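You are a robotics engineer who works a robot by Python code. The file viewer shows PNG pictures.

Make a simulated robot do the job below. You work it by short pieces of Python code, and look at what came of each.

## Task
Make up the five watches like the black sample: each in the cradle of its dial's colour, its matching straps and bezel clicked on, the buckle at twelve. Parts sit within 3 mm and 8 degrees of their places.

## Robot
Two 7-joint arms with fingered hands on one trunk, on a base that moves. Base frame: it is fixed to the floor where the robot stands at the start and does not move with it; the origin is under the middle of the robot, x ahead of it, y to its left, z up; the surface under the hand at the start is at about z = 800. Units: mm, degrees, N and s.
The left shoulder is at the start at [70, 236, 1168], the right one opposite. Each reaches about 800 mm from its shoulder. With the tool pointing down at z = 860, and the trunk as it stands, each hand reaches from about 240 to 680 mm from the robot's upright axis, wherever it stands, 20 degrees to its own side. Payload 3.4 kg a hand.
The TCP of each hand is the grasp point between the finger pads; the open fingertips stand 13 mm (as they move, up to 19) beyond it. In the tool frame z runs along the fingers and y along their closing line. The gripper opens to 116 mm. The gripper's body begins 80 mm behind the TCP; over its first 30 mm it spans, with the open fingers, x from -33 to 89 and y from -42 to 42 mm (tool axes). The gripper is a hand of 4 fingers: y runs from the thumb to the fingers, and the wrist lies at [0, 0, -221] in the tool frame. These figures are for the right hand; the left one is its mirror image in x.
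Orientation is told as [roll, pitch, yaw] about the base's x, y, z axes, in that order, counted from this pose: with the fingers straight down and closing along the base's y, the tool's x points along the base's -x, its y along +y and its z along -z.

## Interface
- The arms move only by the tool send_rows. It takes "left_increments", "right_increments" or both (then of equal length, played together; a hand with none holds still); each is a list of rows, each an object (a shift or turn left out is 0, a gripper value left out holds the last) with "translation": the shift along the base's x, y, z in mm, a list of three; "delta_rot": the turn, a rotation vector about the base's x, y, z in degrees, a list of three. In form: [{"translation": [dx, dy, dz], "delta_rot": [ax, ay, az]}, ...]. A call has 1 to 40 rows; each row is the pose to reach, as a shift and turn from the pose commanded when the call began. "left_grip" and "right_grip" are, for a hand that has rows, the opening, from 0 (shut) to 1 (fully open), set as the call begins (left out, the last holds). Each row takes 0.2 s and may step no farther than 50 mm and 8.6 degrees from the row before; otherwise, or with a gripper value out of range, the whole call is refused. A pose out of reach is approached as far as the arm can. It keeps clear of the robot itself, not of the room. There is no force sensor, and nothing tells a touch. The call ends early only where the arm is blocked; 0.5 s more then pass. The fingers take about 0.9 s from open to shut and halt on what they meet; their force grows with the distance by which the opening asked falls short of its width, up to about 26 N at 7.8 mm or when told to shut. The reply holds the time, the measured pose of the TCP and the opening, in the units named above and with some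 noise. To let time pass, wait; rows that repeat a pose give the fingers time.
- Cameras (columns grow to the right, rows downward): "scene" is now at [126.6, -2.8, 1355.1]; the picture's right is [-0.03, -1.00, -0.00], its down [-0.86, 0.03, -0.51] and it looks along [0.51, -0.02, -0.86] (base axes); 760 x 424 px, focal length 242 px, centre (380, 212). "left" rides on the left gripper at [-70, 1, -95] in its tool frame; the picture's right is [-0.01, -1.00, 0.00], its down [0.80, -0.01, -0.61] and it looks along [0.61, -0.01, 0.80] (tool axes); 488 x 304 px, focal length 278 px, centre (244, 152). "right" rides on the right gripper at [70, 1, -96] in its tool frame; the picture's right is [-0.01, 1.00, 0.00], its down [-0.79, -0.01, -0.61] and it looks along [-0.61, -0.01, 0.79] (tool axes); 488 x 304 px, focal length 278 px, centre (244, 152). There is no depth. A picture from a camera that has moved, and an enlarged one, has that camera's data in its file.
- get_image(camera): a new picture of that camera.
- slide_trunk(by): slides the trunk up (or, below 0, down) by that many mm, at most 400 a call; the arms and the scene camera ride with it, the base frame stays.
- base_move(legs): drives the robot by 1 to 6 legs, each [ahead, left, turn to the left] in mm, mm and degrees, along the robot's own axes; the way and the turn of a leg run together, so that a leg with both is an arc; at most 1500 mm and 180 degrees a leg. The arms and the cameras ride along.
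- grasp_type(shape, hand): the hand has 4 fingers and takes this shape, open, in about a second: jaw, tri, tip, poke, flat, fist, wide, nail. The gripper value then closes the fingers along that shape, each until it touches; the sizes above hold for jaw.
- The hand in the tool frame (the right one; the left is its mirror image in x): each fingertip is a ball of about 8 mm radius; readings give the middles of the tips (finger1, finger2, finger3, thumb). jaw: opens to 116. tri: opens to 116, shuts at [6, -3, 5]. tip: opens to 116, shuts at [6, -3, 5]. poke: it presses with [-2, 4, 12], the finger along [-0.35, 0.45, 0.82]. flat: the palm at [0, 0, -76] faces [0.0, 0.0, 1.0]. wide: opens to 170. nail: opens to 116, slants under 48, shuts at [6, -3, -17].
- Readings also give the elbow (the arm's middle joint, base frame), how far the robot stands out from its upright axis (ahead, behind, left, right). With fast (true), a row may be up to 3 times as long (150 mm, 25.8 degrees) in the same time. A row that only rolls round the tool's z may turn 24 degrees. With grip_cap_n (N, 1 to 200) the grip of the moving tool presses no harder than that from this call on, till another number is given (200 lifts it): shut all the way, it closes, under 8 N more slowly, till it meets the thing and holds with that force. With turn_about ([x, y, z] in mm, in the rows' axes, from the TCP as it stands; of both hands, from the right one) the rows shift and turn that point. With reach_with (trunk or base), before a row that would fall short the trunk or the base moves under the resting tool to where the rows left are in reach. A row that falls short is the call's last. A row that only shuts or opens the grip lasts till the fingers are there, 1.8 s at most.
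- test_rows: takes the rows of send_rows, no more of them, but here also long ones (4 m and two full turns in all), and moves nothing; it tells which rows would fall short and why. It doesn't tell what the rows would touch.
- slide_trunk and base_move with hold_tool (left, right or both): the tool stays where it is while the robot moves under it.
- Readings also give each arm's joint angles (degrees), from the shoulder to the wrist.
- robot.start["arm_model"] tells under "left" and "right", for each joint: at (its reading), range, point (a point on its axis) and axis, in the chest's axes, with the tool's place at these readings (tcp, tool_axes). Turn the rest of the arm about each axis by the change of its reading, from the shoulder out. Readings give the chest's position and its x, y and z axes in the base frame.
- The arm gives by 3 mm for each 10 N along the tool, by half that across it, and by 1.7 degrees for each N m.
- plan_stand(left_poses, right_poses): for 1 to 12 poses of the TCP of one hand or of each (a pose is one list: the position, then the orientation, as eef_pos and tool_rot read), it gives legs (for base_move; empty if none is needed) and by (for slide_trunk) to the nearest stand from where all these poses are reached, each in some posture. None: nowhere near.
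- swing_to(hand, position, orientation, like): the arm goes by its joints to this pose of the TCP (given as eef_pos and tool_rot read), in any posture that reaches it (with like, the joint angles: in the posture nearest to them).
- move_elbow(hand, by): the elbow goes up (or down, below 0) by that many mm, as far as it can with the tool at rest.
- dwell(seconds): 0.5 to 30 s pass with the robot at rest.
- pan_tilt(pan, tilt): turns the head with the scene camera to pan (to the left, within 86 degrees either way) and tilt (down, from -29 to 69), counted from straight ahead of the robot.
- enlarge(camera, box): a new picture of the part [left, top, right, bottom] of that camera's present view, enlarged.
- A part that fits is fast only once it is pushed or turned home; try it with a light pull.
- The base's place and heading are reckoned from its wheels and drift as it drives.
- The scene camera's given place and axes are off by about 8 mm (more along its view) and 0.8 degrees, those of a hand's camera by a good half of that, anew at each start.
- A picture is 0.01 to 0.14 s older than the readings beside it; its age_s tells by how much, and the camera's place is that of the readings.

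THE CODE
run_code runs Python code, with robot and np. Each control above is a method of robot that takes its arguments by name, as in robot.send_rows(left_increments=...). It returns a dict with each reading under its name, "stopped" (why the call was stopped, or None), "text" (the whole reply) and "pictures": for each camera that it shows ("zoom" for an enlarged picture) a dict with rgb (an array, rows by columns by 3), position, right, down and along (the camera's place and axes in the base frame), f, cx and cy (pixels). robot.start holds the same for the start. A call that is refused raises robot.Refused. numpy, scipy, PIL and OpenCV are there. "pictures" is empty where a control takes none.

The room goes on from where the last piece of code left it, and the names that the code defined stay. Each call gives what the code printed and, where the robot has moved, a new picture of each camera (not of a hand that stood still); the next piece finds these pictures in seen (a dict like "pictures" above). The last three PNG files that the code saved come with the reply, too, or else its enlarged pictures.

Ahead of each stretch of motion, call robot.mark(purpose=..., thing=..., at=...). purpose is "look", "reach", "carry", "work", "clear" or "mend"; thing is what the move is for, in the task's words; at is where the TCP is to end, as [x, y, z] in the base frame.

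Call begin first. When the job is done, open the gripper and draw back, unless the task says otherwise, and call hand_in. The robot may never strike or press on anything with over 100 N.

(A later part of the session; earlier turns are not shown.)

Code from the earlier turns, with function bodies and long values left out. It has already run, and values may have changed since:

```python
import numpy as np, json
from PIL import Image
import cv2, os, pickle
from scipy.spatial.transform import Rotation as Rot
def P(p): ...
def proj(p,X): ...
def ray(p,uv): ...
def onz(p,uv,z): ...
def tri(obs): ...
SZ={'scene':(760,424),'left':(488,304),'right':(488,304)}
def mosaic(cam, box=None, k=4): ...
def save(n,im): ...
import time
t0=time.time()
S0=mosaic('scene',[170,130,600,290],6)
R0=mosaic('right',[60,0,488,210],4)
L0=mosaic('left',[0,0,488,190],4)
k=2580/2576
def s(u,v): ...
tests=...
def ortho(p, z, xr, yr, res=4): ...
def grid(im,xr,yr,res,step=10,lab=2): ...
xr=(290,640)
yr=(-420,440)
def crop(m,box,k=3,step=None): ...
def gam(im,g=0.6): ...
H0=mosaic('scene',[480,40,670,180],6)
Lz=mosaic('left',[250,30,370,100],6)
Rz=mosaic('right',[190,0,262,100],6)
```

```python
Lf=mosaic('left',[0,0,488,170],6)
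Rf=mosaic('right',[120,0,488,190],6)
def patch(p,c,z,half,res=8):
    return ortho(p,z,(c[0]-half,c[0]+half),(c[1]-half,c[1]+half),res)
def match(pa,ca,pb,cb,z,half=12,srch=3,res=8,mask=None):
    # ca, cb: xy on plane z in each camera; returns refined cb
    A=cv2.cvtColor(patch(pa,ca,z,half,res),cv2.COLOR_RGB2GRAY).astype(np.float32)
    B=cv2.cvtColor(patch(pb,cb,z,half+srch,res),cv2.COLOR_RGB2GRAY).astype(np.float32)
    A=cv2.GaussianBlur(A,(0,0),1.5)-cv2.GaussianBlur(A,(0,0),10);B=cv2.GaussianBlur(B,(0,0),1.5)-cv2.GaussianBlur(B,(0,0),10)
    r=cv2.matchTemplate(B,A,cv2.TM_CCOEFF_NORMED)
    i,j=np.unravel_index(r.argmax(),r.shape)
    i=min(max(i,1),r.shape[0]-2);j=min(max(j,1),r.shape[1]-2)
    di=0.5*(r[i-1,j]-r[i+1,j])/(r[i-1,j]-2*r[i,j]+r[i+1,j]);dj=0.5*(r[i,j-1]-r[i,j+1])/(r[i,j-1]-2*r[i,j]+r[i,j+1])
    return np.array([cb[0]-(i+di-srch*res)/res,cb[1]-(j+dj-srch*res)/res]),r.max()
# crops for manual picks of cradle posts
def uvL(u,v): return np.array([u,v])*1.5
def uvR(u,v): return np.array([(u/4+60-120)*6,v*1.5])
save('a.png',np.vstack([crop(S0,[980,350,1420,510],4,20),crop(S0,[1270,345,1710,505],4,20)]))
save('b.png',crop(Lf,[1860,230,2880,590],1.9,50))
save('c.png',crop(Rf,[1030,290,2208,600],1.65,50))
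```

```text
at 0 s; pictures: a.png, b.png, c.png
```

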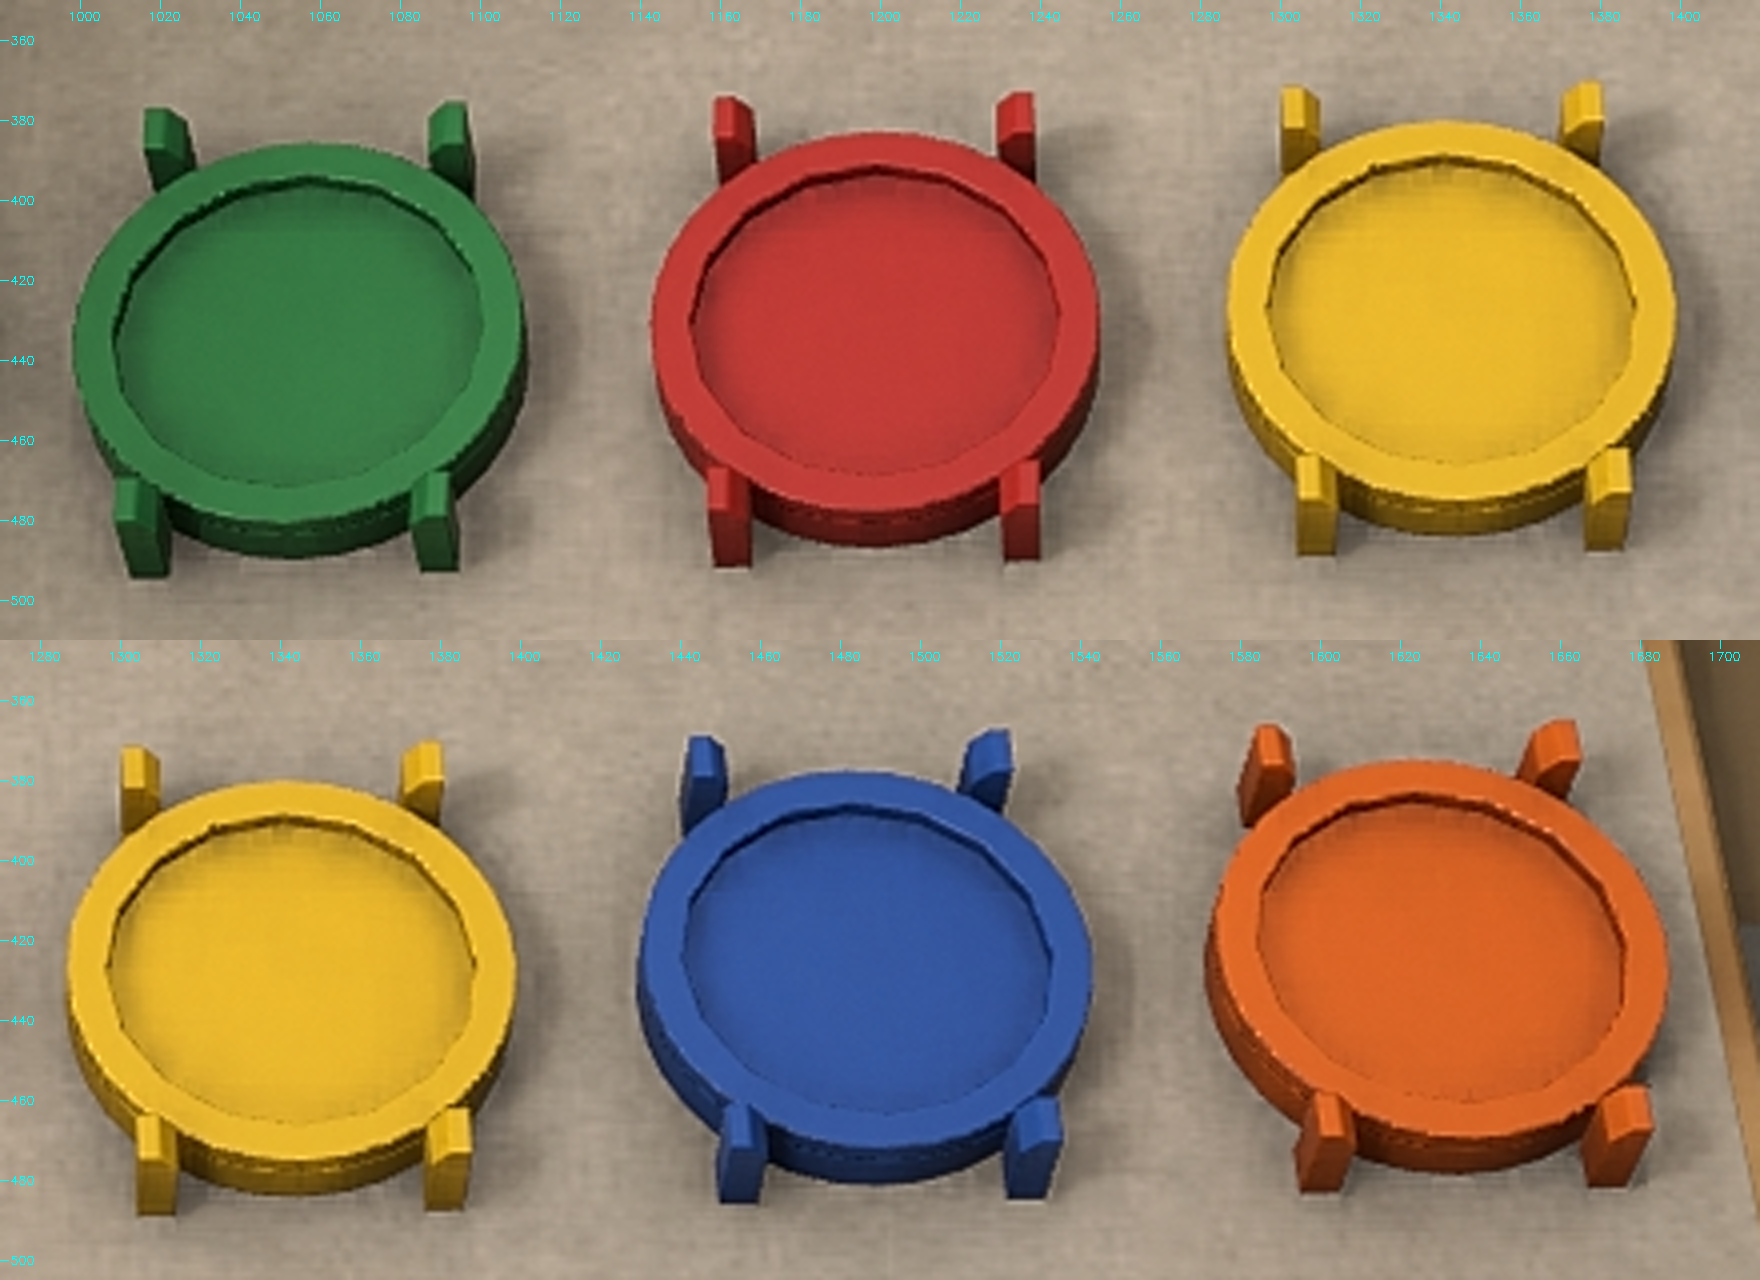

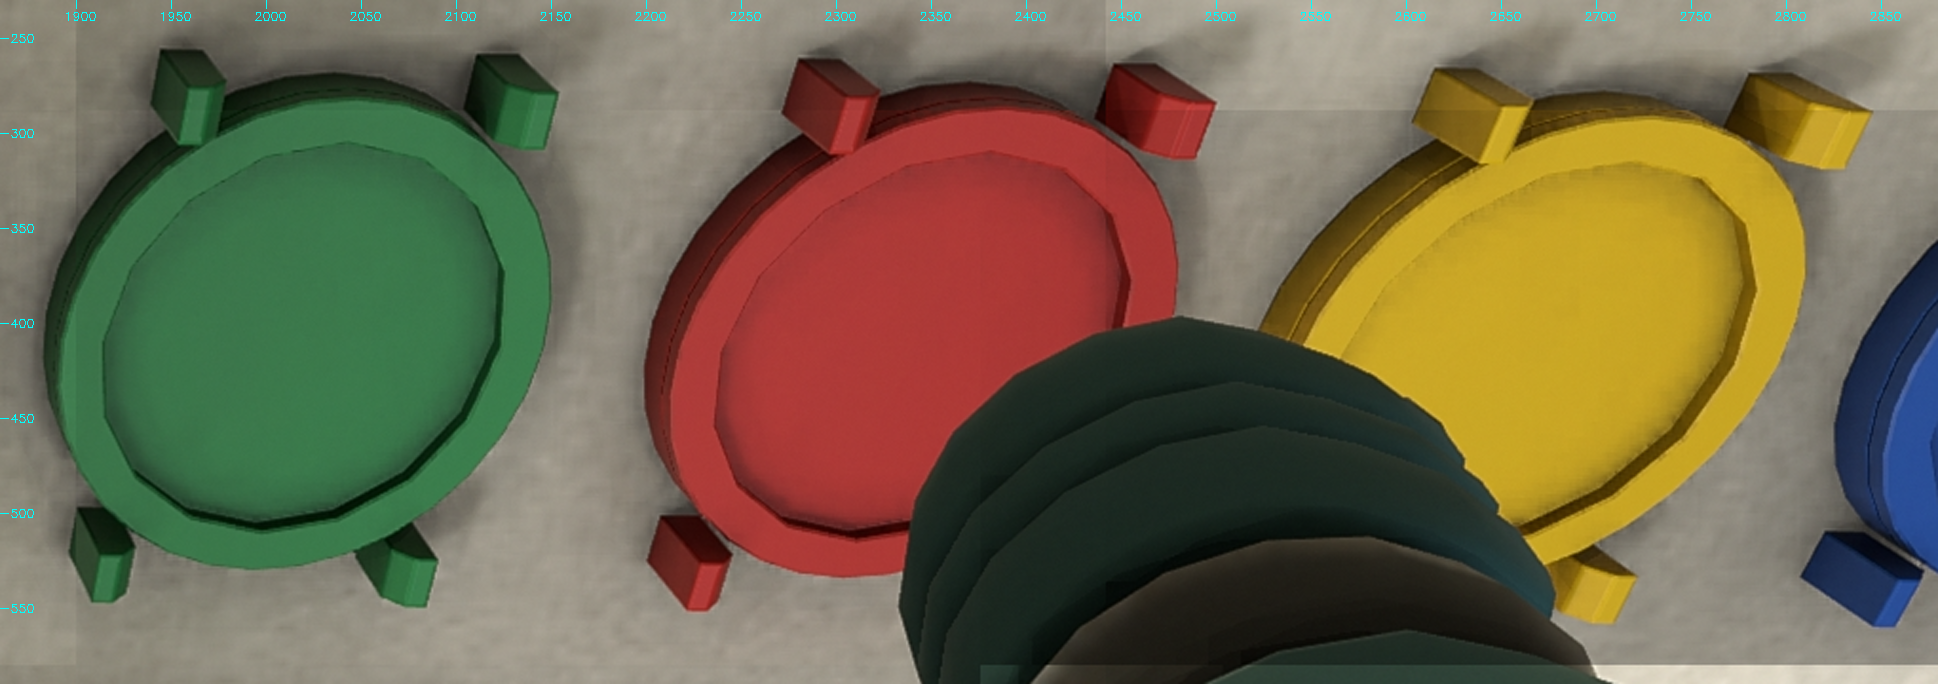

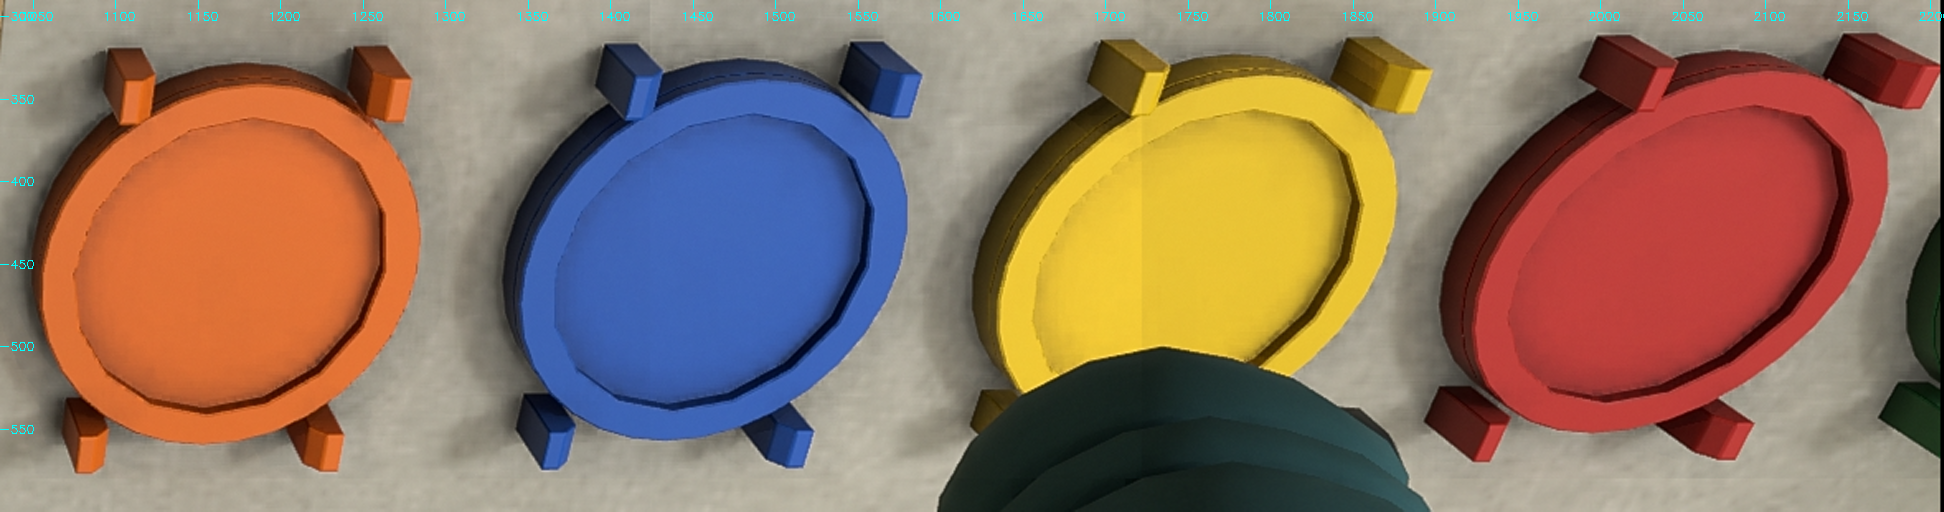

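```python
from scipy.optimize import least_squares
for m,c,n in ((S0,'scene','S0'),(Lf,'left','Lf'),(Rf,'right','Rf')): m['cam']=c;m['id']=n;m['stand']=0
OBS=[]  # (pic, point name, uv, sigma px)
def a1(u,v): return np.array([980+u/4,350+v/4])
def a2(u,v): return np.array([1270+u/4,345+v/4])
def bL(u,v): return np.array([1860+u/1.9,230+v/1.9])
def cR(u,v): return np.array([1030+u/1.65,290+v/1.65])
sc={'green':[a1(144,108),a1(466,101),a1(114,521),a1(456,515)],'red':[a1(713,97),a1(1032,92),a1(707,508),a1(1039,502)],
'yellow':[a1(1281,87),a1(1601,81),a1(1296,498),a1(1632,491)],'blue':[a2(689,97),a2(1010,90),a2(720,505),a2(1061,499)],'orange':[a2(1256,85),a2(1576,80),a2(1311,495),a2(1652,487)]}
PN=['FL','FR','NL','NR']
for c,l in sc.items():
    for n,uv in zip(PN,l): OBS.append((S0,('pt',c,n),uv,0.5))
for c,n,uv in [('green','FL',(190,87)),('green','FR',(558,92)),('green','NL',(92,601)),('green','NR',(426,606)),('red','FL',(850,96)),('red','FR',(1216,101)),('red','NL',(687,610)),('yellow','FL',(1503,105)),('yellow','FR',(1873,111)),('yellow','NR',(1614,623)),('blue','NL',(1873,625))]:
    OBS.append((Lf,('pt',c,n),bL(*uv),1.0))
for c,n,uv in [('orange','NR',(125,79)),('orange','NL',(411,78)),('orange','FR',(76,472)),('orange','FL',(338,470)),('blue','NR',(635,76)),('blue','NL',(922,74)),('blue','FR',(541,468)),('blue','FL',(803,466)),('yellow','NR',(1144,68)),('yellow','NL',(1432,66)),('red','NR',(1653,65)),('red','FR',(1474,461)),('red','FL',(1735,459))]:
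    OBS.append((Rf,('pt',c,n),cR(*uv),1.0))
for c,n,uv in [('green','NL',a1(130,578)),('green','NR',a1(460,571)),('red','NL',a1(713,567)),('red','NR',a1(1040,560)),('yellow','NL',a1(1297,555)),('yellow','NR',a1(1624,550)),('blue','NL',a2(720,563)),('blue','NR',a2(1046,557)),('orange','NL',a2(1301,552)),('orange','NR',a2(1627,546))]:
    OBS.append((S0,('pb',c,n),uv,0.5))
for c,n,uv in [('orange','NR',(108,48)),('orange','NL',(386,46)),('blue','NR',(605,44)),('blue','NL',(885,42)),('yellow','NR',(1101,41)),('yellow','NL',(1381,38)),('red','NR',(1594,37)),('red','NL',(1873,33))]:
    OBS.append((Rf,('pb',c,n),cR(*uv),1.0))
def blob(m,uv,rad,dark=False):
    # centroid of a bright (or dark) blob near uv
    uv=np.array(uv,float)
    for it in range(3):
        u,v=np.round(uv).astype(int);w=m['rgb'][v-rad:v+rad+1,u-rad:u+rad+1].astype(float)
        g=-w.max(2) if dark else w.min(2)
        yy,xx=np.mgrid[-rad:rad+1,-rad:rad+1];ins=xx**2+yy**2<=rad**2
        lo=np.median(g[ins]);hi=g[ins].max();wt=np.clip((g-lo)/(hi-lo)-0.4,0,0.4)*ins
        uv=np.array([u+0.5+(wt*xx).sum()/wt.sum(),v+0.5+(wt*yy).sum()/wt.sum()])
    return uv
for n,(sa,m,uv,z) in {'black':(s(903,420),Lf,uvL(1133,284),828),'orange':(s(1893.5,419),Rf,uvR(654,302),822),'blue':(s(1932,549),Rf,uvR(643,89),822),'green':(s(1861,301),Rf,uvR(664,474),822),'yellow':(s(1841,139),Rf,uvR(645,683),822)}.items():
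    ca=onz(S0,sa[1],z);cb=onz(m,uv,z)
    cb2,sc_=match(m,cb,S0,ca,z,9)
    print(n,(cb2-ca[:2]).round(2),round(sc_,2))
    OBS.append((S0,('dial',n),proj(S0,[*cb2,z]),0.3));OBS.append((m,('dial',n),uv,0.6))
for n,(sa,uv) in {'black':(s(877,675),(1098,602)),'red':(s(618,672),(799,572)),'yellow':(s(511,660),(669,555)),'orange':(s(408,683),(564,576))}.items():
    OBS.append((S0,('hole7',n),blob(S0,sa[1],6,True),0.5));OBS.append((Lf,('hole7',n),blob(Lf,uvL(*uv),9,True),0.8))
for n,(sa,uv) in {'black':(s(886,581),(1108,500)),'red':(s(641,579),(791,469)),'yellow':(s(531,568),(646,451)),'orange':(s(436,590),(537,473)),'green':(s(343,591),(419,472))}.items():
    OBS.append((S0,('hole1',n),blob(S0,sa[1],6,True),0.5));OBS.append((Lf,('hole1',n),blob(Lf,uvL(*uv),9,True),0.8))
COL=['green','red','yellow','blue','orange']
def corr(p,mt,extra=None):
    C,R,f,cx,cy=P(p)
    R=R/np.linalg.norm(R,axis=0);U,_,Vt=np.linalg.svd(R);R=U@Vt
    C2=C+R@mt[:3];R2=R@Rot.from_rotvec(np.radians(mt[3:])).as_matrix()
    q=dict(p);q.update(position=C2,right=R2[:,0],down=R2[:,1],along=R2[:,2]);return q
free=sorted({o[1] for o in OBS if o[1][0] in('dial','hole1','hole7')})
def unpack(x):
    mt={'scene':x[0:6],'left':x[6:12],'right':x[12:18]}
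    tx,ty,th,pitch,a,b,zt,zb,zd,zs=x[18:28]
    pts={}
    for i,n in enumerate(free):
        xy=x[28+3*i:31+3*i].copy()
        if n[0]=='dial' and n[1]!='black': xy[2]=zd+0.01*(xy[2]-820)
        if n[0][:4]=='hole' and n[1]!='black': xy[2]=zs+0.01*(xy[2]-820)
        pts[n]=xy
    Rz=Rot.from_euler('z',th,degrees=True).as_matrix()
    for i,c in enumerate(COL):
        for n,(sx,sy) in zip(PN,[(1,1),(1,-1),(-1,1),(-1,-1)]):
            for k_,z in(('pt',zt),('pb',zb)): pts[(k_,c,n)]=np.array([tx,ty,z])+Rz@[sx*a,sy*b-(i-2)*pitch,0]
    return mt,pts
def res(x):
    mt,pts=unpack(x);cm={m['id']:corr(m,mt[m['cam']]) for m in(S0,Lf,Rf)}
    r=[(proj(cm[m['id']],pts[n])-uv)/sg for m,n,uv,sg in OBS]
    r+= [mt['scene']/[4,4,7,.5,.5,.5],mt['left']/[2.5,2.5,4,.3,.3,.3],mt['right']/[2.5,2.5,4,.3,.3,.3],(x[30::3]-820)/20]
    return np.concatenate(r)
x0=np.r_[np.zeros(18),475,-50,-0.5,64,28,18,822,810,825,820]
for n in free: x0=np.r_[x0,tri([(o[0],o[2]) for o in OBS if o[1]==n])[0]]
sol=least_squares(res,x0);mt,pts=unpack(sol.x)
cov=np.linalg.inv(sol.jac.T@sol.jac);sd=np.sqrt(np.diag(cov))
np.set_printoptions(suppress=True,linewidth=160)
print('rms',np.sqrt(np.mean(sol.fun**2)));print({k:v.round(2) for k,v in mt.items()});print(sd[:18].round(2))
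print('tx,ty,th,pitch,a,b,zt,zb,zd,zs',sol.x[18:28].round(2),sd[18:28].round(2))
for n in free: print(n,pts[n].round(1))
rr=sol.fun[:2*len(OBS)].reshape(-1,2)
for o,r in zip(OBS,rr):
    if abs(r).max()>1.5: print(o[0]['id'],o[1],r.round(1))
```

```text
black [ 0.04 -0.05] 0.96
orange [-0.3 -0.5] 0.95
blue [-0.01  0.22] 0.97
green [-0.47  0.32] 0.94
yellow [-0.33  0.77] 0.89
rms 0.7308291762099498
{'scene': array([ 0.82,  1.08, -5.32, -0.64, -0.5 , -0.25]), 'left': array([ 0.19,  0.44, -1.2 , -0.06, -0.32, -0.16]), 'right': array([ 0.49, -0.02,  3.36, -0.14, -0.02,  0.18])}
[1.99 2.25 3.22 0.12 0.12 0.15 2.2  2.16 2.29 0.16 0.12 0.14 2.21 1.96 2.35 0.13 0.13 0.15]
tx,ty,th,pitch,a,b,zt,zb,zd,zs [471.72 -45.43  -0.22  64.16  27.05  18.11 817.96 805.76 809.95 812.68] [1.99 1.68 0.18 0.41 0.18 0.12 2.82 2.87 2.93 2.86]
('dial', 'black') [472.8 147.2 824.8]
('dial', 'blue') [ 405.  -294.3  810. ]
('dial', 'green') [ 537.  -294.7  809.9]
('dial', 'orange') [ 470.9 -294.7  810. ]
('dial', 'yellow') [ 639.7 -308.   809.9]
('hole1', 'black') [396.6 147.6 819.2]
('hole1', 'green') [400.9 377.7 812.7]
('hole1', 'orange') [400.8 338.5 812.7]
('hole1', 'red') [403.6 253.  812.7]
('hole1', 'yellow') [410.  300.4 812.7]
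('hole7', 'black') [354.4 147.8 819.2]
('hole7', 'orange') [358.6 338.6 812.7]
('hole7', 'red') [361.4 254.2 812.7]
('hole7', 'yellow') [367.9 299.5 812.7]
S0 ('pt', 'green', 'NR') [-4.1 -0.3]
S0 ('pt', 'blue', 'NL') [4.5 0.7]
S0 ('pt', 'orange', 'NL') [ 4.3 -0.1]
Lf ('pt', 'red', 'FL') [-1.8  0. ]
Rf ('pt', 'yellow', 'NR') [-0.3  1.8]
Rf ('pt', 'yellow', 'NL') [-0.5  1.6]
S0 ('pb', 'blue', 'NL') [-1.6  0.1]
S0 ('pb', 'orange', 'NL') [-1.6 -0.1]
at 0 s; pictures: none, as the robot has not moved
```

```python
OBS=[o for o in OBS if not(o[0] is S0 and o[1] in[('pt','green','NR'),('pt','blue','NL'),('pt','orange','NL')])]
sol=least_squares(res,sol.x);mt,pts=unpack(sol.x)
print('rms',np.sqrt(np.mean(sol.fun**2)));print({k:v.round(2) for k,v in mt.items()})
print('tx,ty,th,pitch,a,b,zt,zb,zd,zs',sol.x[18:28].round(2))
Sc,Lc,Rc=[corr(m,mt[m['cam']]) for m in(S0,Lf,Rf)]
def cS(u,v): return np.array([1870+(u-864)/4,490+v/4])
def cRz(u,v): return np.array([(190-120)*6+u/2,v/2])
# blue case: corners in scene crop / right crop
for n,(a,b) in {'lug FR top outer':((1184,48),(238,518)),'lug FL top outer':((937,37),(492,539)),}.items():
    print(n,*tri([(Sc,cS(*a)),(Rc,cRz(*b))]))
for n in free: print(n,pts[n].round(1))
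def circ(r,z,n=64,c=(0,0)): 
    t=np.linspace(0,2*np.pi,n+1);return np.stack([c[0]+r*np.cos(t),c[1]+r*np.sin(t),np.full(n+1,z)],1)
def place(ls,pos,yaw):
    Rz=Rot.from_euler('z',yaw,degrees=True).as_matrix();return [np.asarray(l,float)@Rz.T+pos for l in ls]
def overlay(m,ls,k=4,pad=15,col=(255,0,255),g=0.8,box=None):
    uv=[proj(m,l) for l in ls];al=np.vstack(uv)
    H,W=m['rgb'].shape[:2]
    if box is None: box=[max(0,int(al[:,0].min()-pad)),max(0,int(al[:,1].min()-pad)),min(W,int(al[:,0].max()+pad)),min(H,int(al[:,1].max()+pad))]
    im=gam(crop(m,box,k),g).copy()
    for q in uv: cv2.polylines(im,[np.round(((q-box[:2])*k-0.5)*16).astype(np.int32)],False,col,1,cv2.LINE_AA,4)
    return im
def hcat(ims):
    h=max(i.shape[0] for i in ims);return np.hstack([np.pad(i,((0,h-i.shape[0]),(0,4),(0,0))) for i in ims])
def vcat(ims):
    w=max(i.shape[1] for i in ims);return np.vstack([np.pad(i,((0,4),(0,w-i.shape[1]),(0,0))) for i in ims])
def casem(ht=12.5,hb=9,rb=20,rs=16,lx=27,ly0=10.5,ly1=13.5,zl=9,zsft=4):
    ls=[circ(rb,0),circ(rb,hb),circ(rs,hb),circ(15.2,ht)]
    for sx in(1,-1):
        for sy in(1,-1): ls.append([[sx*16,sy*ly1,zl],[sx*lx,sy*ly1,zl],[sx*lx,sy*ly1,zsft-1],[sx*lx,sy*ly0,zsft-1],[sx*lx,sy*ly0,zl-1]])
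        ls.append([[sx*(lx-1),ly0,zsft],[sx*(lx-1),-ly0,zsft]])
    return [np.array(l,float)-[0,0,ht] for l in ls]
d=pts[('dial','orange')];b=pts[('dial','blue')]
save('a.png',hcat([overlay(Sc,place(casem(),d,13),6),overlay(Rc,place(casem(),d,13),3)]))
save('b.png',hcat([overlay(Sc,place(casem(),b,-4),6),overlay(Rc,place(casem(),b,-4),3)]))
```

```text
rms 0.4721327370852425
{'scene': array([ 0.12,  0.87, -4.83, -0.65, -0.42, -0.24]), 'left': array([ 0.2 ,  0.5 , -0.85, -0.07, -0.25, -0.12]), 'right': array([ 0.23,  0.03,  3.26, -0.14,  0.01,  0.19])}
tx,ty,th,pitch,a,b,zt,zb,zd,zs [471.59 -45.65  -0.23  64.15  27.02  18.04 818.43 806.21 810.31 813.07]
lug FR top outer [ 430.49514816 -309.80744394  805.60845614] [np.float64(0.2570876471836301), np.float64(0.25708764718358457)]
lug FL top outer [ 432.99450887 -283.39152497  805.09840561] [np.float64(0.12319922544966333), np.float64(0.12319922544981456)]
('dial', 'black') [472.7 146.8 825.2]
('dial', 'blue') [ 405.  -294.4  810.3]
('dial', 'green') [ 536.9 -294.8  810.3]
('dial', 'orange') [ 470.8 -294.8  810.3]
('dial', 'yellow') [ 639.4 -308.   810.3]
('hole1', 'black') [396.7 147.1 819.6]
('hole1', 'green') [401.  376.7 813. ]
('hole1', 'orange') [400.9 337.6 813.1]
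('hole1', 'red') [403.6 252.4 813.1]
('hole1', 'yellow') [410.  299.7 813.1]
('hole7', 'black') [354.5 147.4 819.7]
('hole7', 'orange') [358.8 337.8 813.1]
('hole7', 'red') [361.5 253.6 813.1]
('hole7', 'yellow') [368.  298.7 813.1]
at 0 s; pictures: a.png, b.png
```

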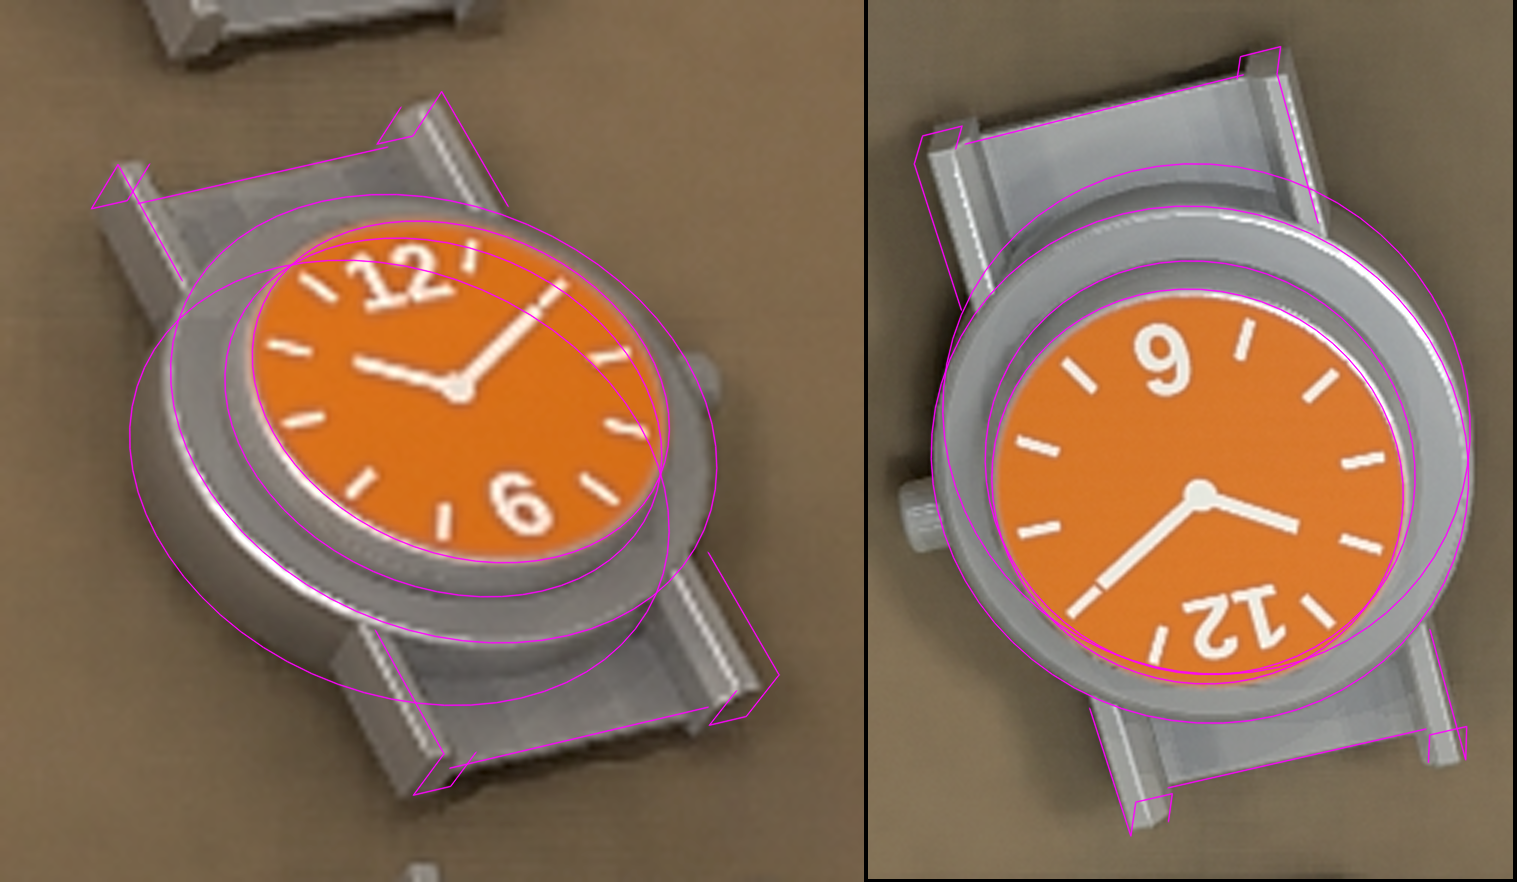

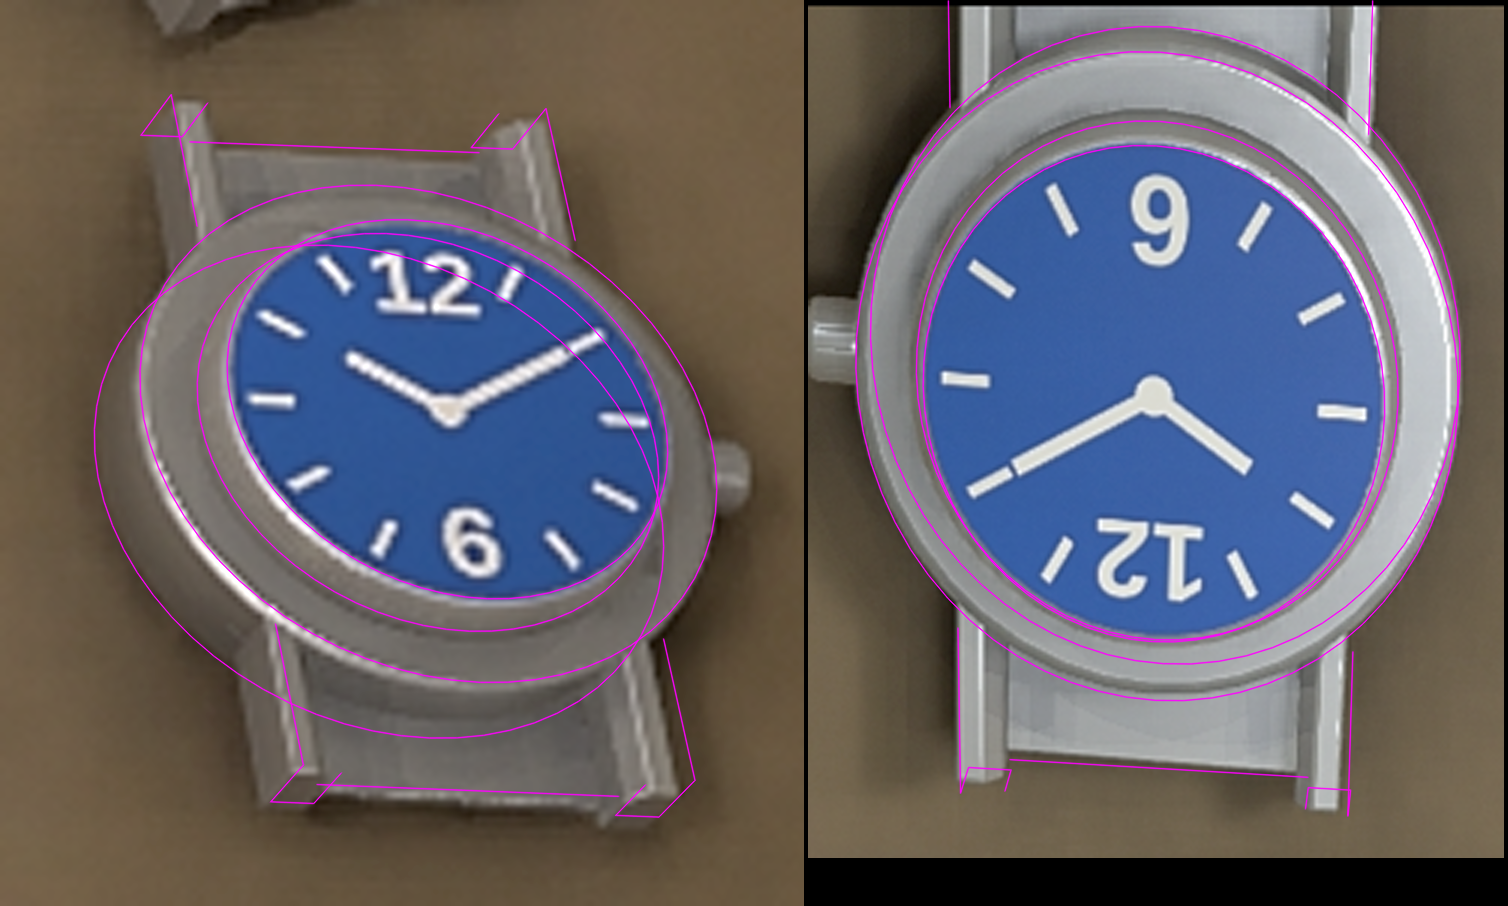

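```python
LP=[[535,415,816,0,0,0],[420,415,816,0,0,0],[535,-174,823,0,0,0],[535,-174,870,0,0,0],[415,-174,823,0,0,0],[415,83,823,0,0,0],[535,415,870,0,0,0]]
RP=[[640,-308,812,0,0,-12],[640,-308,860,0,0,-12],[336,-295,812,0,0,-20],[590,-388,815,0,0,0],[360,-385,815,0,0,0],[472,83,828,0,0,0],[472,83,875,0,0,0],[472,-174,828,0,0,0]]
r=robot.plan_stand(left_poses=LP,right_poses=RP);print(r['text'])
r=robot.plan_stand(left_poses=LP);print(r['text'])
r=robot.plan_stand(right_poses=RP);print(r['text'])
r=robot.test_rows(left_increments=[{'translation':[12,223,-220]},{'translation':[12,-366,-215]}]);print(r['text'])
r=robot.test_rows(right_increments=[{'translation':[247,-41,-260]},{'translation':[80,350,-245]}]);print(r['text'])
for uv in [(168,283),(596,274),(226,140),(536,135),(613,292),(560,312),(350,326)]: print(uv,onz(corr(robot.start['pictures']['scene'],mt['scene']),uv,798).round(0))
z=robot.enlarge(camera='left',box=[90,160,400,304])
z=robot.enlarge(camera='scene',box=[440,240,760,424])
```

```text
legs: [[225.0, -75.0, 0.0]]
by: 100.0
legs: [[150.0, -75.0, 0.0]]
by: 0.0
legs: [[225.0, 0.0, 0.0]]
by: 100.0
left hand would fall short: row 2 (row 2: the arm would meet the robot's body; short by 90.0 mm and 0.0 degrees; no clear posture reaches the last pose from here; it does with the base 71.0 mm ahead and -71.0 to the left; it does with the tool turned by [-21.0, -21.0, 0.0] degrees about the base axes; with reach_with the robot looks for a place from which the rows are in reach)
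left fingertips at the last pose, as now bent (base frame): [[553.0, -108.0, 819.0], [515.0, -108.0, 819.0], [515.0, -240.0, 819.0], [553.0, -240.0, 819.0]]
right hand would fall short: row 1, 2 (row 1: joint 1, 2 at its end (1 is at the shoulder); short by 107.0 mm and 0.0 degrees; another posture of the arm reaches the last pose; with reach_with the robot looks for a place from which the rows are in reach)
right fingertips at the last pose, as now bent (base frame): [[452.0, 148.0, 823.0], [490.0, 148.0, 823.0], [490.0, 16.0, 823.0], [452.0, 16.0, 823.0]]
(168, 283) [273. 483. 798.]
(596, 274) [ 269. -506.  798.]
(226, 140) [732. 486. 798.]
(536, 135) [ 726. -525.  798.]
(613, 292) [ 227. -525.  798.]
(560, 312) [ 189. -390.  798.]
(350, 326) [173.  62. 798.]
at 0 s; pictures: scene, 127_zoom.png, 128_zoom.png
```

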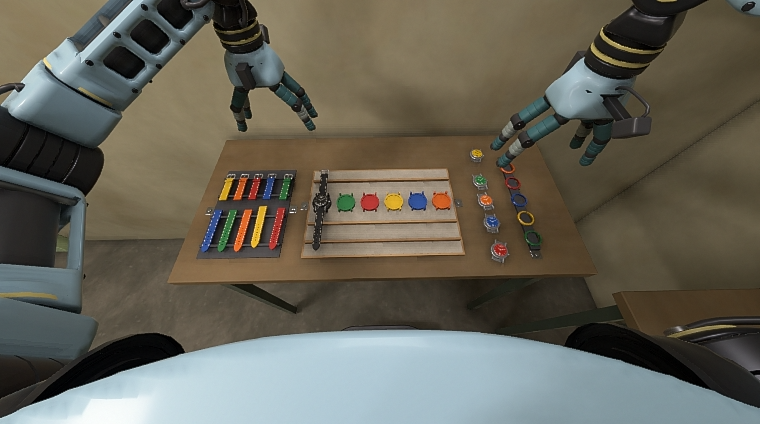

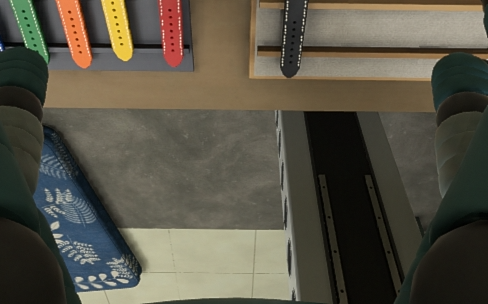

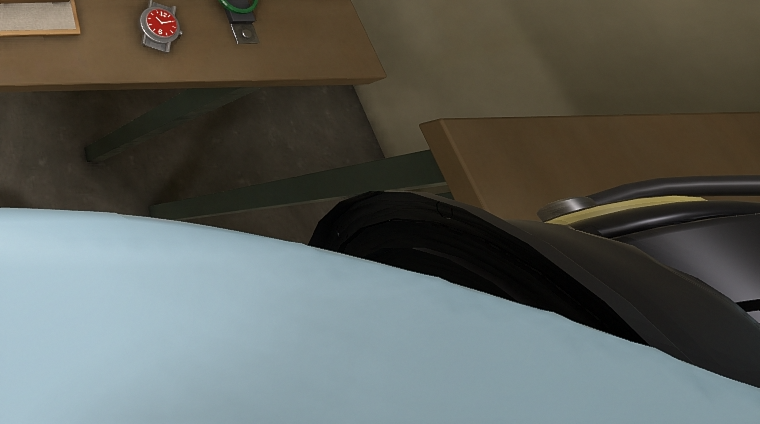

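```python
def reachable(hand,poses,b):
    ps=[[p[0]-b[0],p[1]-b[1],p[2]-b[2]]+list(p[3:]) for p in poses]
    r=robot.plan_stand(**{hand+'_poses':ps})
    return r.get('legs'),r.get('by')
t0=time.time()
print(reachable('left',LP,(150,-75,0)),time.time()-t0)
for b in [(100,-75,0),(125,-100,0),(150,-75,0),(150,-50,0),(150,-50,50),(175,-50,50)]:
    print(b,'L',[int(reachable('left',[p],b)==([],0)) for p in LP],'R',[int(reachable('right',[p],b)==([],0)) for p in RP],round(time.time()-t0))
    if time.time()-t0>40: break
```

```text
([], 0.0) 0.4137289524078369
(100, -75, 0) L [1, 1, 0, 0, 1, 1, 1] R [0, 0, 0, 1, 1, 0, 0, 1] 5
(125, -100, 0) L [1, 1, 0, 1, 1, 1, 1] R [1, 1, 0, 1, 0, 0, 0, 1] 9
(150, -75, 0) L [1, 1, 0, 1, 1, 1, 1] R [1, 1, 0, 1, 0, 0, 0, 1] 14
(150, -50, 0) L [1, 1, 0, 0, 1, 1, 1] R [1, 1, 0, 1, 0, 1, 1, 1] 18
(150, -50, 50) L [1, 1, 0, 0, 1, 1, 1] R [1, 1, 0, 1, 1, 0, 1, 1] 23
(175, -50, 50) L [1, 1, 0, 0, 1, 1, 1] R [1, 1, 0, 1, 1, 1, 1, 1] 28
at 0 s; pictures: scene
```

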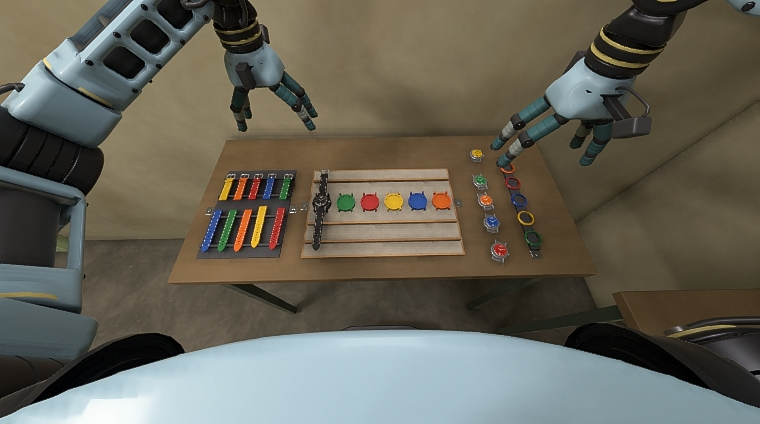

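```python
AM=robot.start['arm_model']
def rodr(a,t):
    K=np.array([[0,-a[2],a[1]],[a[2],0,-a[0]],[-a[1],a[0],0]]);return np.eye(3)+np.sin(t)*K+(1-np.cos(t))*K@K
ARM={}
for h in AM:
    m=AM[h];ax=np.array(m['axis']);ax/=np.linalg.norm(ax,axis=1,keepdims=True)
    ARM[h]=dict(at=np.array(m['at']),rg=np.array(m['range']),pt=np.array(m['point']),ax=ax,tcp=np.array(m['tcp']),R=np.array(m['tool_axes']).T)
def fk(h,q):
    A=ARM[h];R=np.eye(3);t=np.zeros(3);pts=[];axs=[]
    for i in range(7):
        pts.append(R@A['pt'][i]+t);axs.append(R@A['ax'][i])
        Ri=rodr(A['ax'][i],np.radians(q[i]-A['at'][i]));ti=A['pt'][i]-Ri@A['pt'][i]
        t=R@ti+t;R=R@Ri
    return R@A['tcp']+t,R@A['R'],np.array(pts),np.array(axs)
R00=np.diag([-1.,1,-1])
def Rtool(rpy): return Rot.from_euler('xyz',rpy,degrees=True).as_matrix()@R00
def ik(h,p,Rt,q0,it=60,center=0.05):
    A=ARM[h];q=np.array(q0,float);mid=A['rg'].mean(1);hw=(A['rg'][:,1]-A['rg'][:,0])/2
    for k in range(it):
        x,R,pts,axs=fk(h,q)
        e=np.r_[p-x,200*Rot.from_matrix(Rt@R.T).as_rotvec()]
        J=np.vstack([np.cross(axs,x-pts).T,200*axs.T])
        Jp=J.T@np.linalg.inv(J@J.T+100*np.eye(6))
        u=(q-mid)/hw
        g=-center*np.sign(u)*np.abs(u)**5*(k<it-8)
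        dq=Jp@e+(np.eye(7)-np.linalg.pinv(J)@J)@g
        dq*=min(1,0.3/max(1e-9,abs(dq).max()))
        q=np.clip(q+np.degrees(dq),A['rg'][:,0],A['rg'][:,1])
    x,R,pts,axs=fk(h,q)
    return q,np.linalg.norm(p-x)+200*np.linalg.norm(Rot.from_matrix(Rt@R.T).as_rotvec()),pts
CH=np.array([3.9,-0.3,1168.6])
rng=np.random.default_rng(0)
def allsol(h,pose,b,n=14):
    out=[]
    for i in range(n):
        A=ARM[h];q0=rng.uniform(A['rg'][:,0],A['rg'][:,1])*0.8
        q,e,pts=ik(h,np.array(pose[:3])-CH-b,Rtool(pose[3:]),q0,80,0.3)
        if e<1:
            mg=np.minimum(q-A['rg'][:,0],A['rg'][:,1]-q).min()
            if not any(abs(q-o[0]).max()<12 for o in out): out.append((q,mg,pts[3]))
    return out
b=np.array([150,-50,50])
for h,PP in(('right',RP),('left',LP)):
    for p in PP:
        print(h,p)
        for q,mg,el in allsol(h,p,b): print('    ',q.round(0),round(mg),el.round(0))
```

```text
right [640, -308, 812, 0, 0, -12]
     [  57.   48.  -78.   87. -111.   77.  141.] 31 [ 241. -420. -105.]
     [ 38.  41. -49.  87.  54. -89. -46.] 26 [ 217. -400. -161.]
     [ 50.  46. -67.  87.  64. -81. -41.] 34 [ 232. -416. -125.]
right [640, -308, 860, 0, 0, -12]
     [ 52.  49. -64.  92.  66. -87. -40.] 28 [ 232. -425. -111.]
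     [ 63.  51. -78.  92.  73. -81. -37.] 34 [ 241. -431.  -82.]
     [  69.   52.  -87.   92. -103.   78.  144.] 28 [ 247. -433.  -66.]
     [  33.   37.  -34.   92.   47. -101.  -49.] 14 [ 212. -386. -178.]
right [336, -295, 812, 0, 0, -20]
right [590, -388, 815, 0, 0, 0]
     [  56.   65.  -80.   97. -107.   71.  124.] 44 [ 185. -472.  -74.]
     [ 52.  65. -76.  97.  72. -72. -57.] 43 [ 182. -472.  -79.]
     [  45.   64.  -67.   97. -111.   75.  122.] 40 [ 177. -470.  -92.]
     [ 39.  63. -59.  97.  67. -77. -59.] 38 [ 171. -467. -105.]
right [360, -385, 815, 0, 0, 0]
     [162.  73. 141. 141.  48. -43. -24.] 3 [ 108. -502.   53.]
     [ -55.   39.   19.  141. -142.   86.  109.] 3 [ -85. -417. -141.]
     [-50.  30.  20. 141.  34. -92. -79.] 3 [ -95. -379. -169.]
     [ 18. 101. -72. 141.  49. -50. -33.] 3 [  68. -509.   26.]
right [472, 83, 828, 0, 0, 0]
     [ 63.  -8. -96.  81.  64. -84.   2.] 15 [ 302. -168. -125.]
right [472, 83, 875, 0, 0, 0]
     [ 73.  -8. -97.  86.  73. -84.   6.] 15 [ 320. -169.  -82.]
right [472, -174, 828, 0, 0, 0]
     [ 58.  46. -92. 124.  57. -82. -10.] 20 [ 244. -414. -111.]
left [535, 415, 816, 0, 0, 0]
     [ -6.  67.  -8.  96.  65. -79.  99.] 36 [  85.  486. -113.]
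     [ 43. -16.  72.  96. -46. -96.  20.] 7 [ 259.  186. -190.]
     [  16.   80.  -41.   96. -103.   67.  -76.] 48 [106. 503. -56.]
     [  8.  78. -31.  96.  75. -69. 103.] 46 [101. 501. -66.]
     [  32.   82.  -59.   96. -100.   64.  -76.] 48 [112. 504. -44.]
     [  39.  -15.   68.   96.  138.   98. -158.] 8 [ 248.  192. -202.]
left [420, 415, 816, 0, 0, 0]
     [102.   2. 134. 116. 100.  45. 153.] 13 [338. 264.  37.]
     [ 37. 103. -81. 116.  79. -47. 109.] 28 [ 50. 509.  30.]
     [-39.  42.  31. 116.  50. -91.  88.] 24 [ -36.  430. -166.]
     [ 77. -16. 115. 116. -65. -71. -18.] 7 [328. 187. -72.]
     [ 22. 104. -68. 116. -99.  44. -70.] 28 [ 62. 508.  41.]
     [ -46.   50.   31.  116. -124.   84.  -87.] 20 [ -35.  456. -132.]
left [535, -174, 823, 0, 0, 0]
     [ 36. -15. -60.  69.  25. -99. 153.] 8 [ 231.  141. -198.]
     [  70.  -10. -101.   69. -106.   76.   -8.] 13 [314. 163. -95.]
left [535, -174, 870, 0, 0, 0]
     [  78.   -8. -101.   74. -100.   78.   -5.] 15 [326. 169. -62.]
     [  44.  -13.  -64.   74.   34. -104.  159.] 10 [ 256.  150. -179.]
left [415, -174, 823, 0, 0, 0]
     [  73.  -10. -109.   91.   72.  -75. -164.] 8 [317. 163. -86.]
     [  69.   -9. -106.   91. -112.   78.   15.] 14 [ 313.  168. -103.]
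     [   1.  -21.  -55.   91.  -12. -109.  143.] 2 [  88.  117. -246.]
left [415, 83, 823, 0, 0, 0]
     [ -15.   17.  -30.  134.    8. -112.  127.] 3 [  25.  304. -263.]
     [ -23.    0.  -23.  134.   -9. -112.  108.] 3 [ -15.  227. -262.]
     [-30. -19. -17. 134. 154. 106. -91.] 4 [ -37.  141. -235.]
     [  88.   40. -129.  134.   59.  -63. -169.] 3 [289. 397. -23.]
left [535, 415, 870, 0, 0, 0]
     [-35. 103.   3. 102.  95. -57. 105.] 31 [127. 502.  37.]
     [  45.  -16.   67.  102.  131.  104. -162.] 7 [ 267.  188. -182.]
     [ 25.  88. -46. 102.  83. -70. 105.] 42 [ 99. 509. -21.]
     [  5.  86. -25. 102.  82. -72. 104.] 42 [ 96. 508. -29.]
     [ 46.  88. -68. 102. -96.  69. -75.] 42 [100. 509. -17.]
at 0 s; pictures: none, as the robot has not moved
```

```python
RP2=RP+[[472,115,828,0,0,0],[336,-295,880,0,0,-20]]
LP2=LP+[[535,-205,823,0,0,0],[420,253,816,0,0,0],[415,83,880,0,0,0]]
for b in [(90,40,0),(100,50,0)]:
    print(b,'R',[int(reachable('right',[p],b)==([],0)) for p in RP2])
    for p in RP2:
        q,e,pts=ik('right',np.array(p[:3])-CH-b,Rtool(p[3:]),[50,46,-75,87,64,-81,-41],80,0.3);print('   ',p,q.round(0),round(e,1),pts[3].round(0))
for b in [(110,-150,0),(100,-170,0)]:
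    print(b,'L',[int(reachable('left',[p],b)==([],0)) for p in LP2])
    for p in LP2:
        q,e,pts=ik('left',np.array(p[:3])-CH-b,Rtool(p[3:]),[70,37,-75,86,-100,90,-43],80,0.3);print('   ',p,q.round(0),round(e,1),pts[3].round(0))
```

```text
(90, 40, 0) R [0, 0, 1, 0, 1, 1, 1, 1, 1, 0]
    [640, -308, 812, 0, 0, -12] [ 67.  48. -78.  68.  78. -80. -59.] 0.0 [ 256. -420.  -74.]
    [640, -308, 860, 0, 0, -12] [ 74.  51. -82.  72.  82. -83. -57.] 0.0 [ 255. -430.  -48.]
    [336, -295, 812, 0, 0, -20] [ 22. 104. -62. 142.  65. -57. -20.] 0.0 [  64. -507.   42.]
    [590, -388, 815, 0, 0, 0] [ 61.  63. -73.  77.  80. -78. -77.] 0.0 [ 201. -467.  -64.]
    [360, -385, 815, 0, 0, 0] [ 28. 109. -67. 128.  81. -51. -64.] 0.0 [  46. -502.   64.]
    [472, 83, 828, 0, 0, 0] [ 76.  10. -97.  94.  76. -82.  -3.] 0.0 [ 332. -254.  -68.]
    [472, 83, 875, 0, 0, 0] [ 85.  10. -98.  98.  84. -82.  -2.] 0.0 [ 340. -256.  -28.]
    [472, -174, 828, 0, 0, 0] [ 64.  61. -84. 121.  70. -82. -29.] 0.0 [ 209. -462.  -66.]
    [472, 115, 828, 0, 0, 0] [ 75.   3. -97.  88.  76. -82.  -3.] 0.0 [ 332. -222.  -71.]
    [336, -295, 880, 0, 0, -20] [ 36. 114. -61. 144.  81. -62. -27.] 53.5 [  26. -496.   79.]
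(100, 50, 0) R [0, 0, 1, 0, 1, 1, 1, 1, 1, 0]
    [640, -308, 812, 0, 0, -12] [ 66.  51. -77.  71.  78. -79. -59.] 0.0 [ 247. -430.  -73.]
    [640, -308, 860, 0, 0, -12] [ 74.  54. -81.  75.  82. -83. -57.] 0.0 [ 245. -440.  -47.]
    [336, -295, 812, 0, 0, -20] [ 22. 107. -64. 143.  65. -53. -21.] 0.0 [  58. -505.   57.]
    [590, -388, 815, 0, 0, 0] [ 59.  65. -72.  78.  80. -78. -78.] 0.0 [ 191. -473.  -63.]
    [360, -385, 815, 0, 0, 0] [ 28. 112. -69. 128.  82. -48. -66.] 0.0 [  40. -500.   73.]
    [472, 83, 828, 0, 0, 0] [ 76.  12. -98.  98.  75. -81.  -2.] 0.0 [ 332. -265.  -67.]
    [472, 83, 875, 0, 0, 0] [ 85.  12. -98. 101.  84. -82.  -0.] 0.0 [ 339. -267.  -26.]
    [472, -174, 828, 0, 0, 0] [ 61.  64. -83. 124.  70. -82. -30.] 0.0 [ 196. -469.  -65.]
    [472, 115, 828, 0, 0, 0] [ 76.   5. -97.  92.  76. -82.  -1.] 0.0 [ 333. -233.  -70.]
    [336, -295, 880, 0, 0, -20] [ 39. 118. -66. 144.  81. -60. -30.] 62.0 [  11. -490.   88.]
(110, -150, 0) L [0, 1, 1, 1, 1, 1, 0, 0, 1, 1]
    [535, 415, 816, 0, 0, 0] [ 55.  79. -72.  72. -91.  72. -97.] 0.0 [138. 499. -39.]
    [420, 415, 816, 0, 0, 0] [ 29. 103. -65.  97. -81.  55. -96.] 0.0 [ 59. 509.  38.]
    [535, -174, 823, 0, 0, 0] [  81.   11. -102.   88.  -99.   77.  -11.] 0.0 [336. 259. -49.]
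    [535, -174, 870, 0, 0, 0] [  88.   11. -101.   91.  -92.   78.  -10.] 0.0 [340. 263. -15.]
    [415, -174, 823, 0, 0, 0] [  82.   12. -107.  112. -104.   76.   12.] 0.0 [336. 268. -45.]
    [415, 83, 823, 0, 0, 0] [  55.   74.  -82.  137. -116.   80.  -25.] 0.0 [153. 491. -57.]
    [535, 415, 870, 0, 0, 0] [ 61.  82. -71.  76. -91.  80. -96.] 0.0 [128. 504. -22.]
    [535, -205, 823, 0, 0, 0] [  80.    4. -101.   81.  -98.   77.  -11.] 0.0 [337. 229. -52.]
    [420, 253, 816, 0, 0, 0] [  29.  100.  -60.  125. -101.   60.  -60.] 0.0 [ 68. 510.  27.]
    [415, 83, 880, 0, 0, 0] [  66.   77.  -82.  142. -105.   85.  -25.] 0.0 [151. 496. -33.]
(100, -170, 0) L [0, 1, 1, 1, 1, 1, 0, 0, 1, 1]
    [535, 415, 816, 0, 0, 0] [  59.   75.  -75.   63.  -90.   73. -103.] 0.0 [154. 494. -44.]
    [420, 415, 816, 0, 0, 0] [  31.  100.  -64.   90.  -80.   58. -100.] 0.0 [ 66. 510.  26.]
    [535, -174, 823, 0, 0, 0] [  81.   14. -101.   89.  -99.   76.  -14.] 0.0 [335. 275. -49.]
    [535, -174, 870, 0, 0, 0] [  88.   15. -101.   92.  -92.   78.  -13.] 0.0 [338. 280. -15.]
    [415, -174, 823, 0, 0, 0] [  82.   17. -106.  114. -105.   76.   10.] 0.0 [333. 290. -45.]
    [415, 83, 823, 0, 0, 0] [  52.   77.  -79.  135. -114.   78.  -30.] 0.0 [142. 496. -51.]
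    [535, 415, 870, 0, 0, 0] [  66.   79.  -75.   68.  -91.   80. -101.] 0.0 [143. 499. -26.]
    [535, -205, 823, 0, 0, 0] [  80.    8. -101.   83.  -98.   77.  -13.] 0.0 [337. 246. -51.]
    [420, 253, 816, 0, 0, 0] [ 30.  99. -60. 120. -99.  60. -64.] 0.0 [ 69. 510.  25.]
    [415, 83, 880, 0, 0, 0] [  62.   80.  -78.  140. -104.   84.  -30.] 0.0 [137. 501. -29.]
at 0 s; pictures: scene
```

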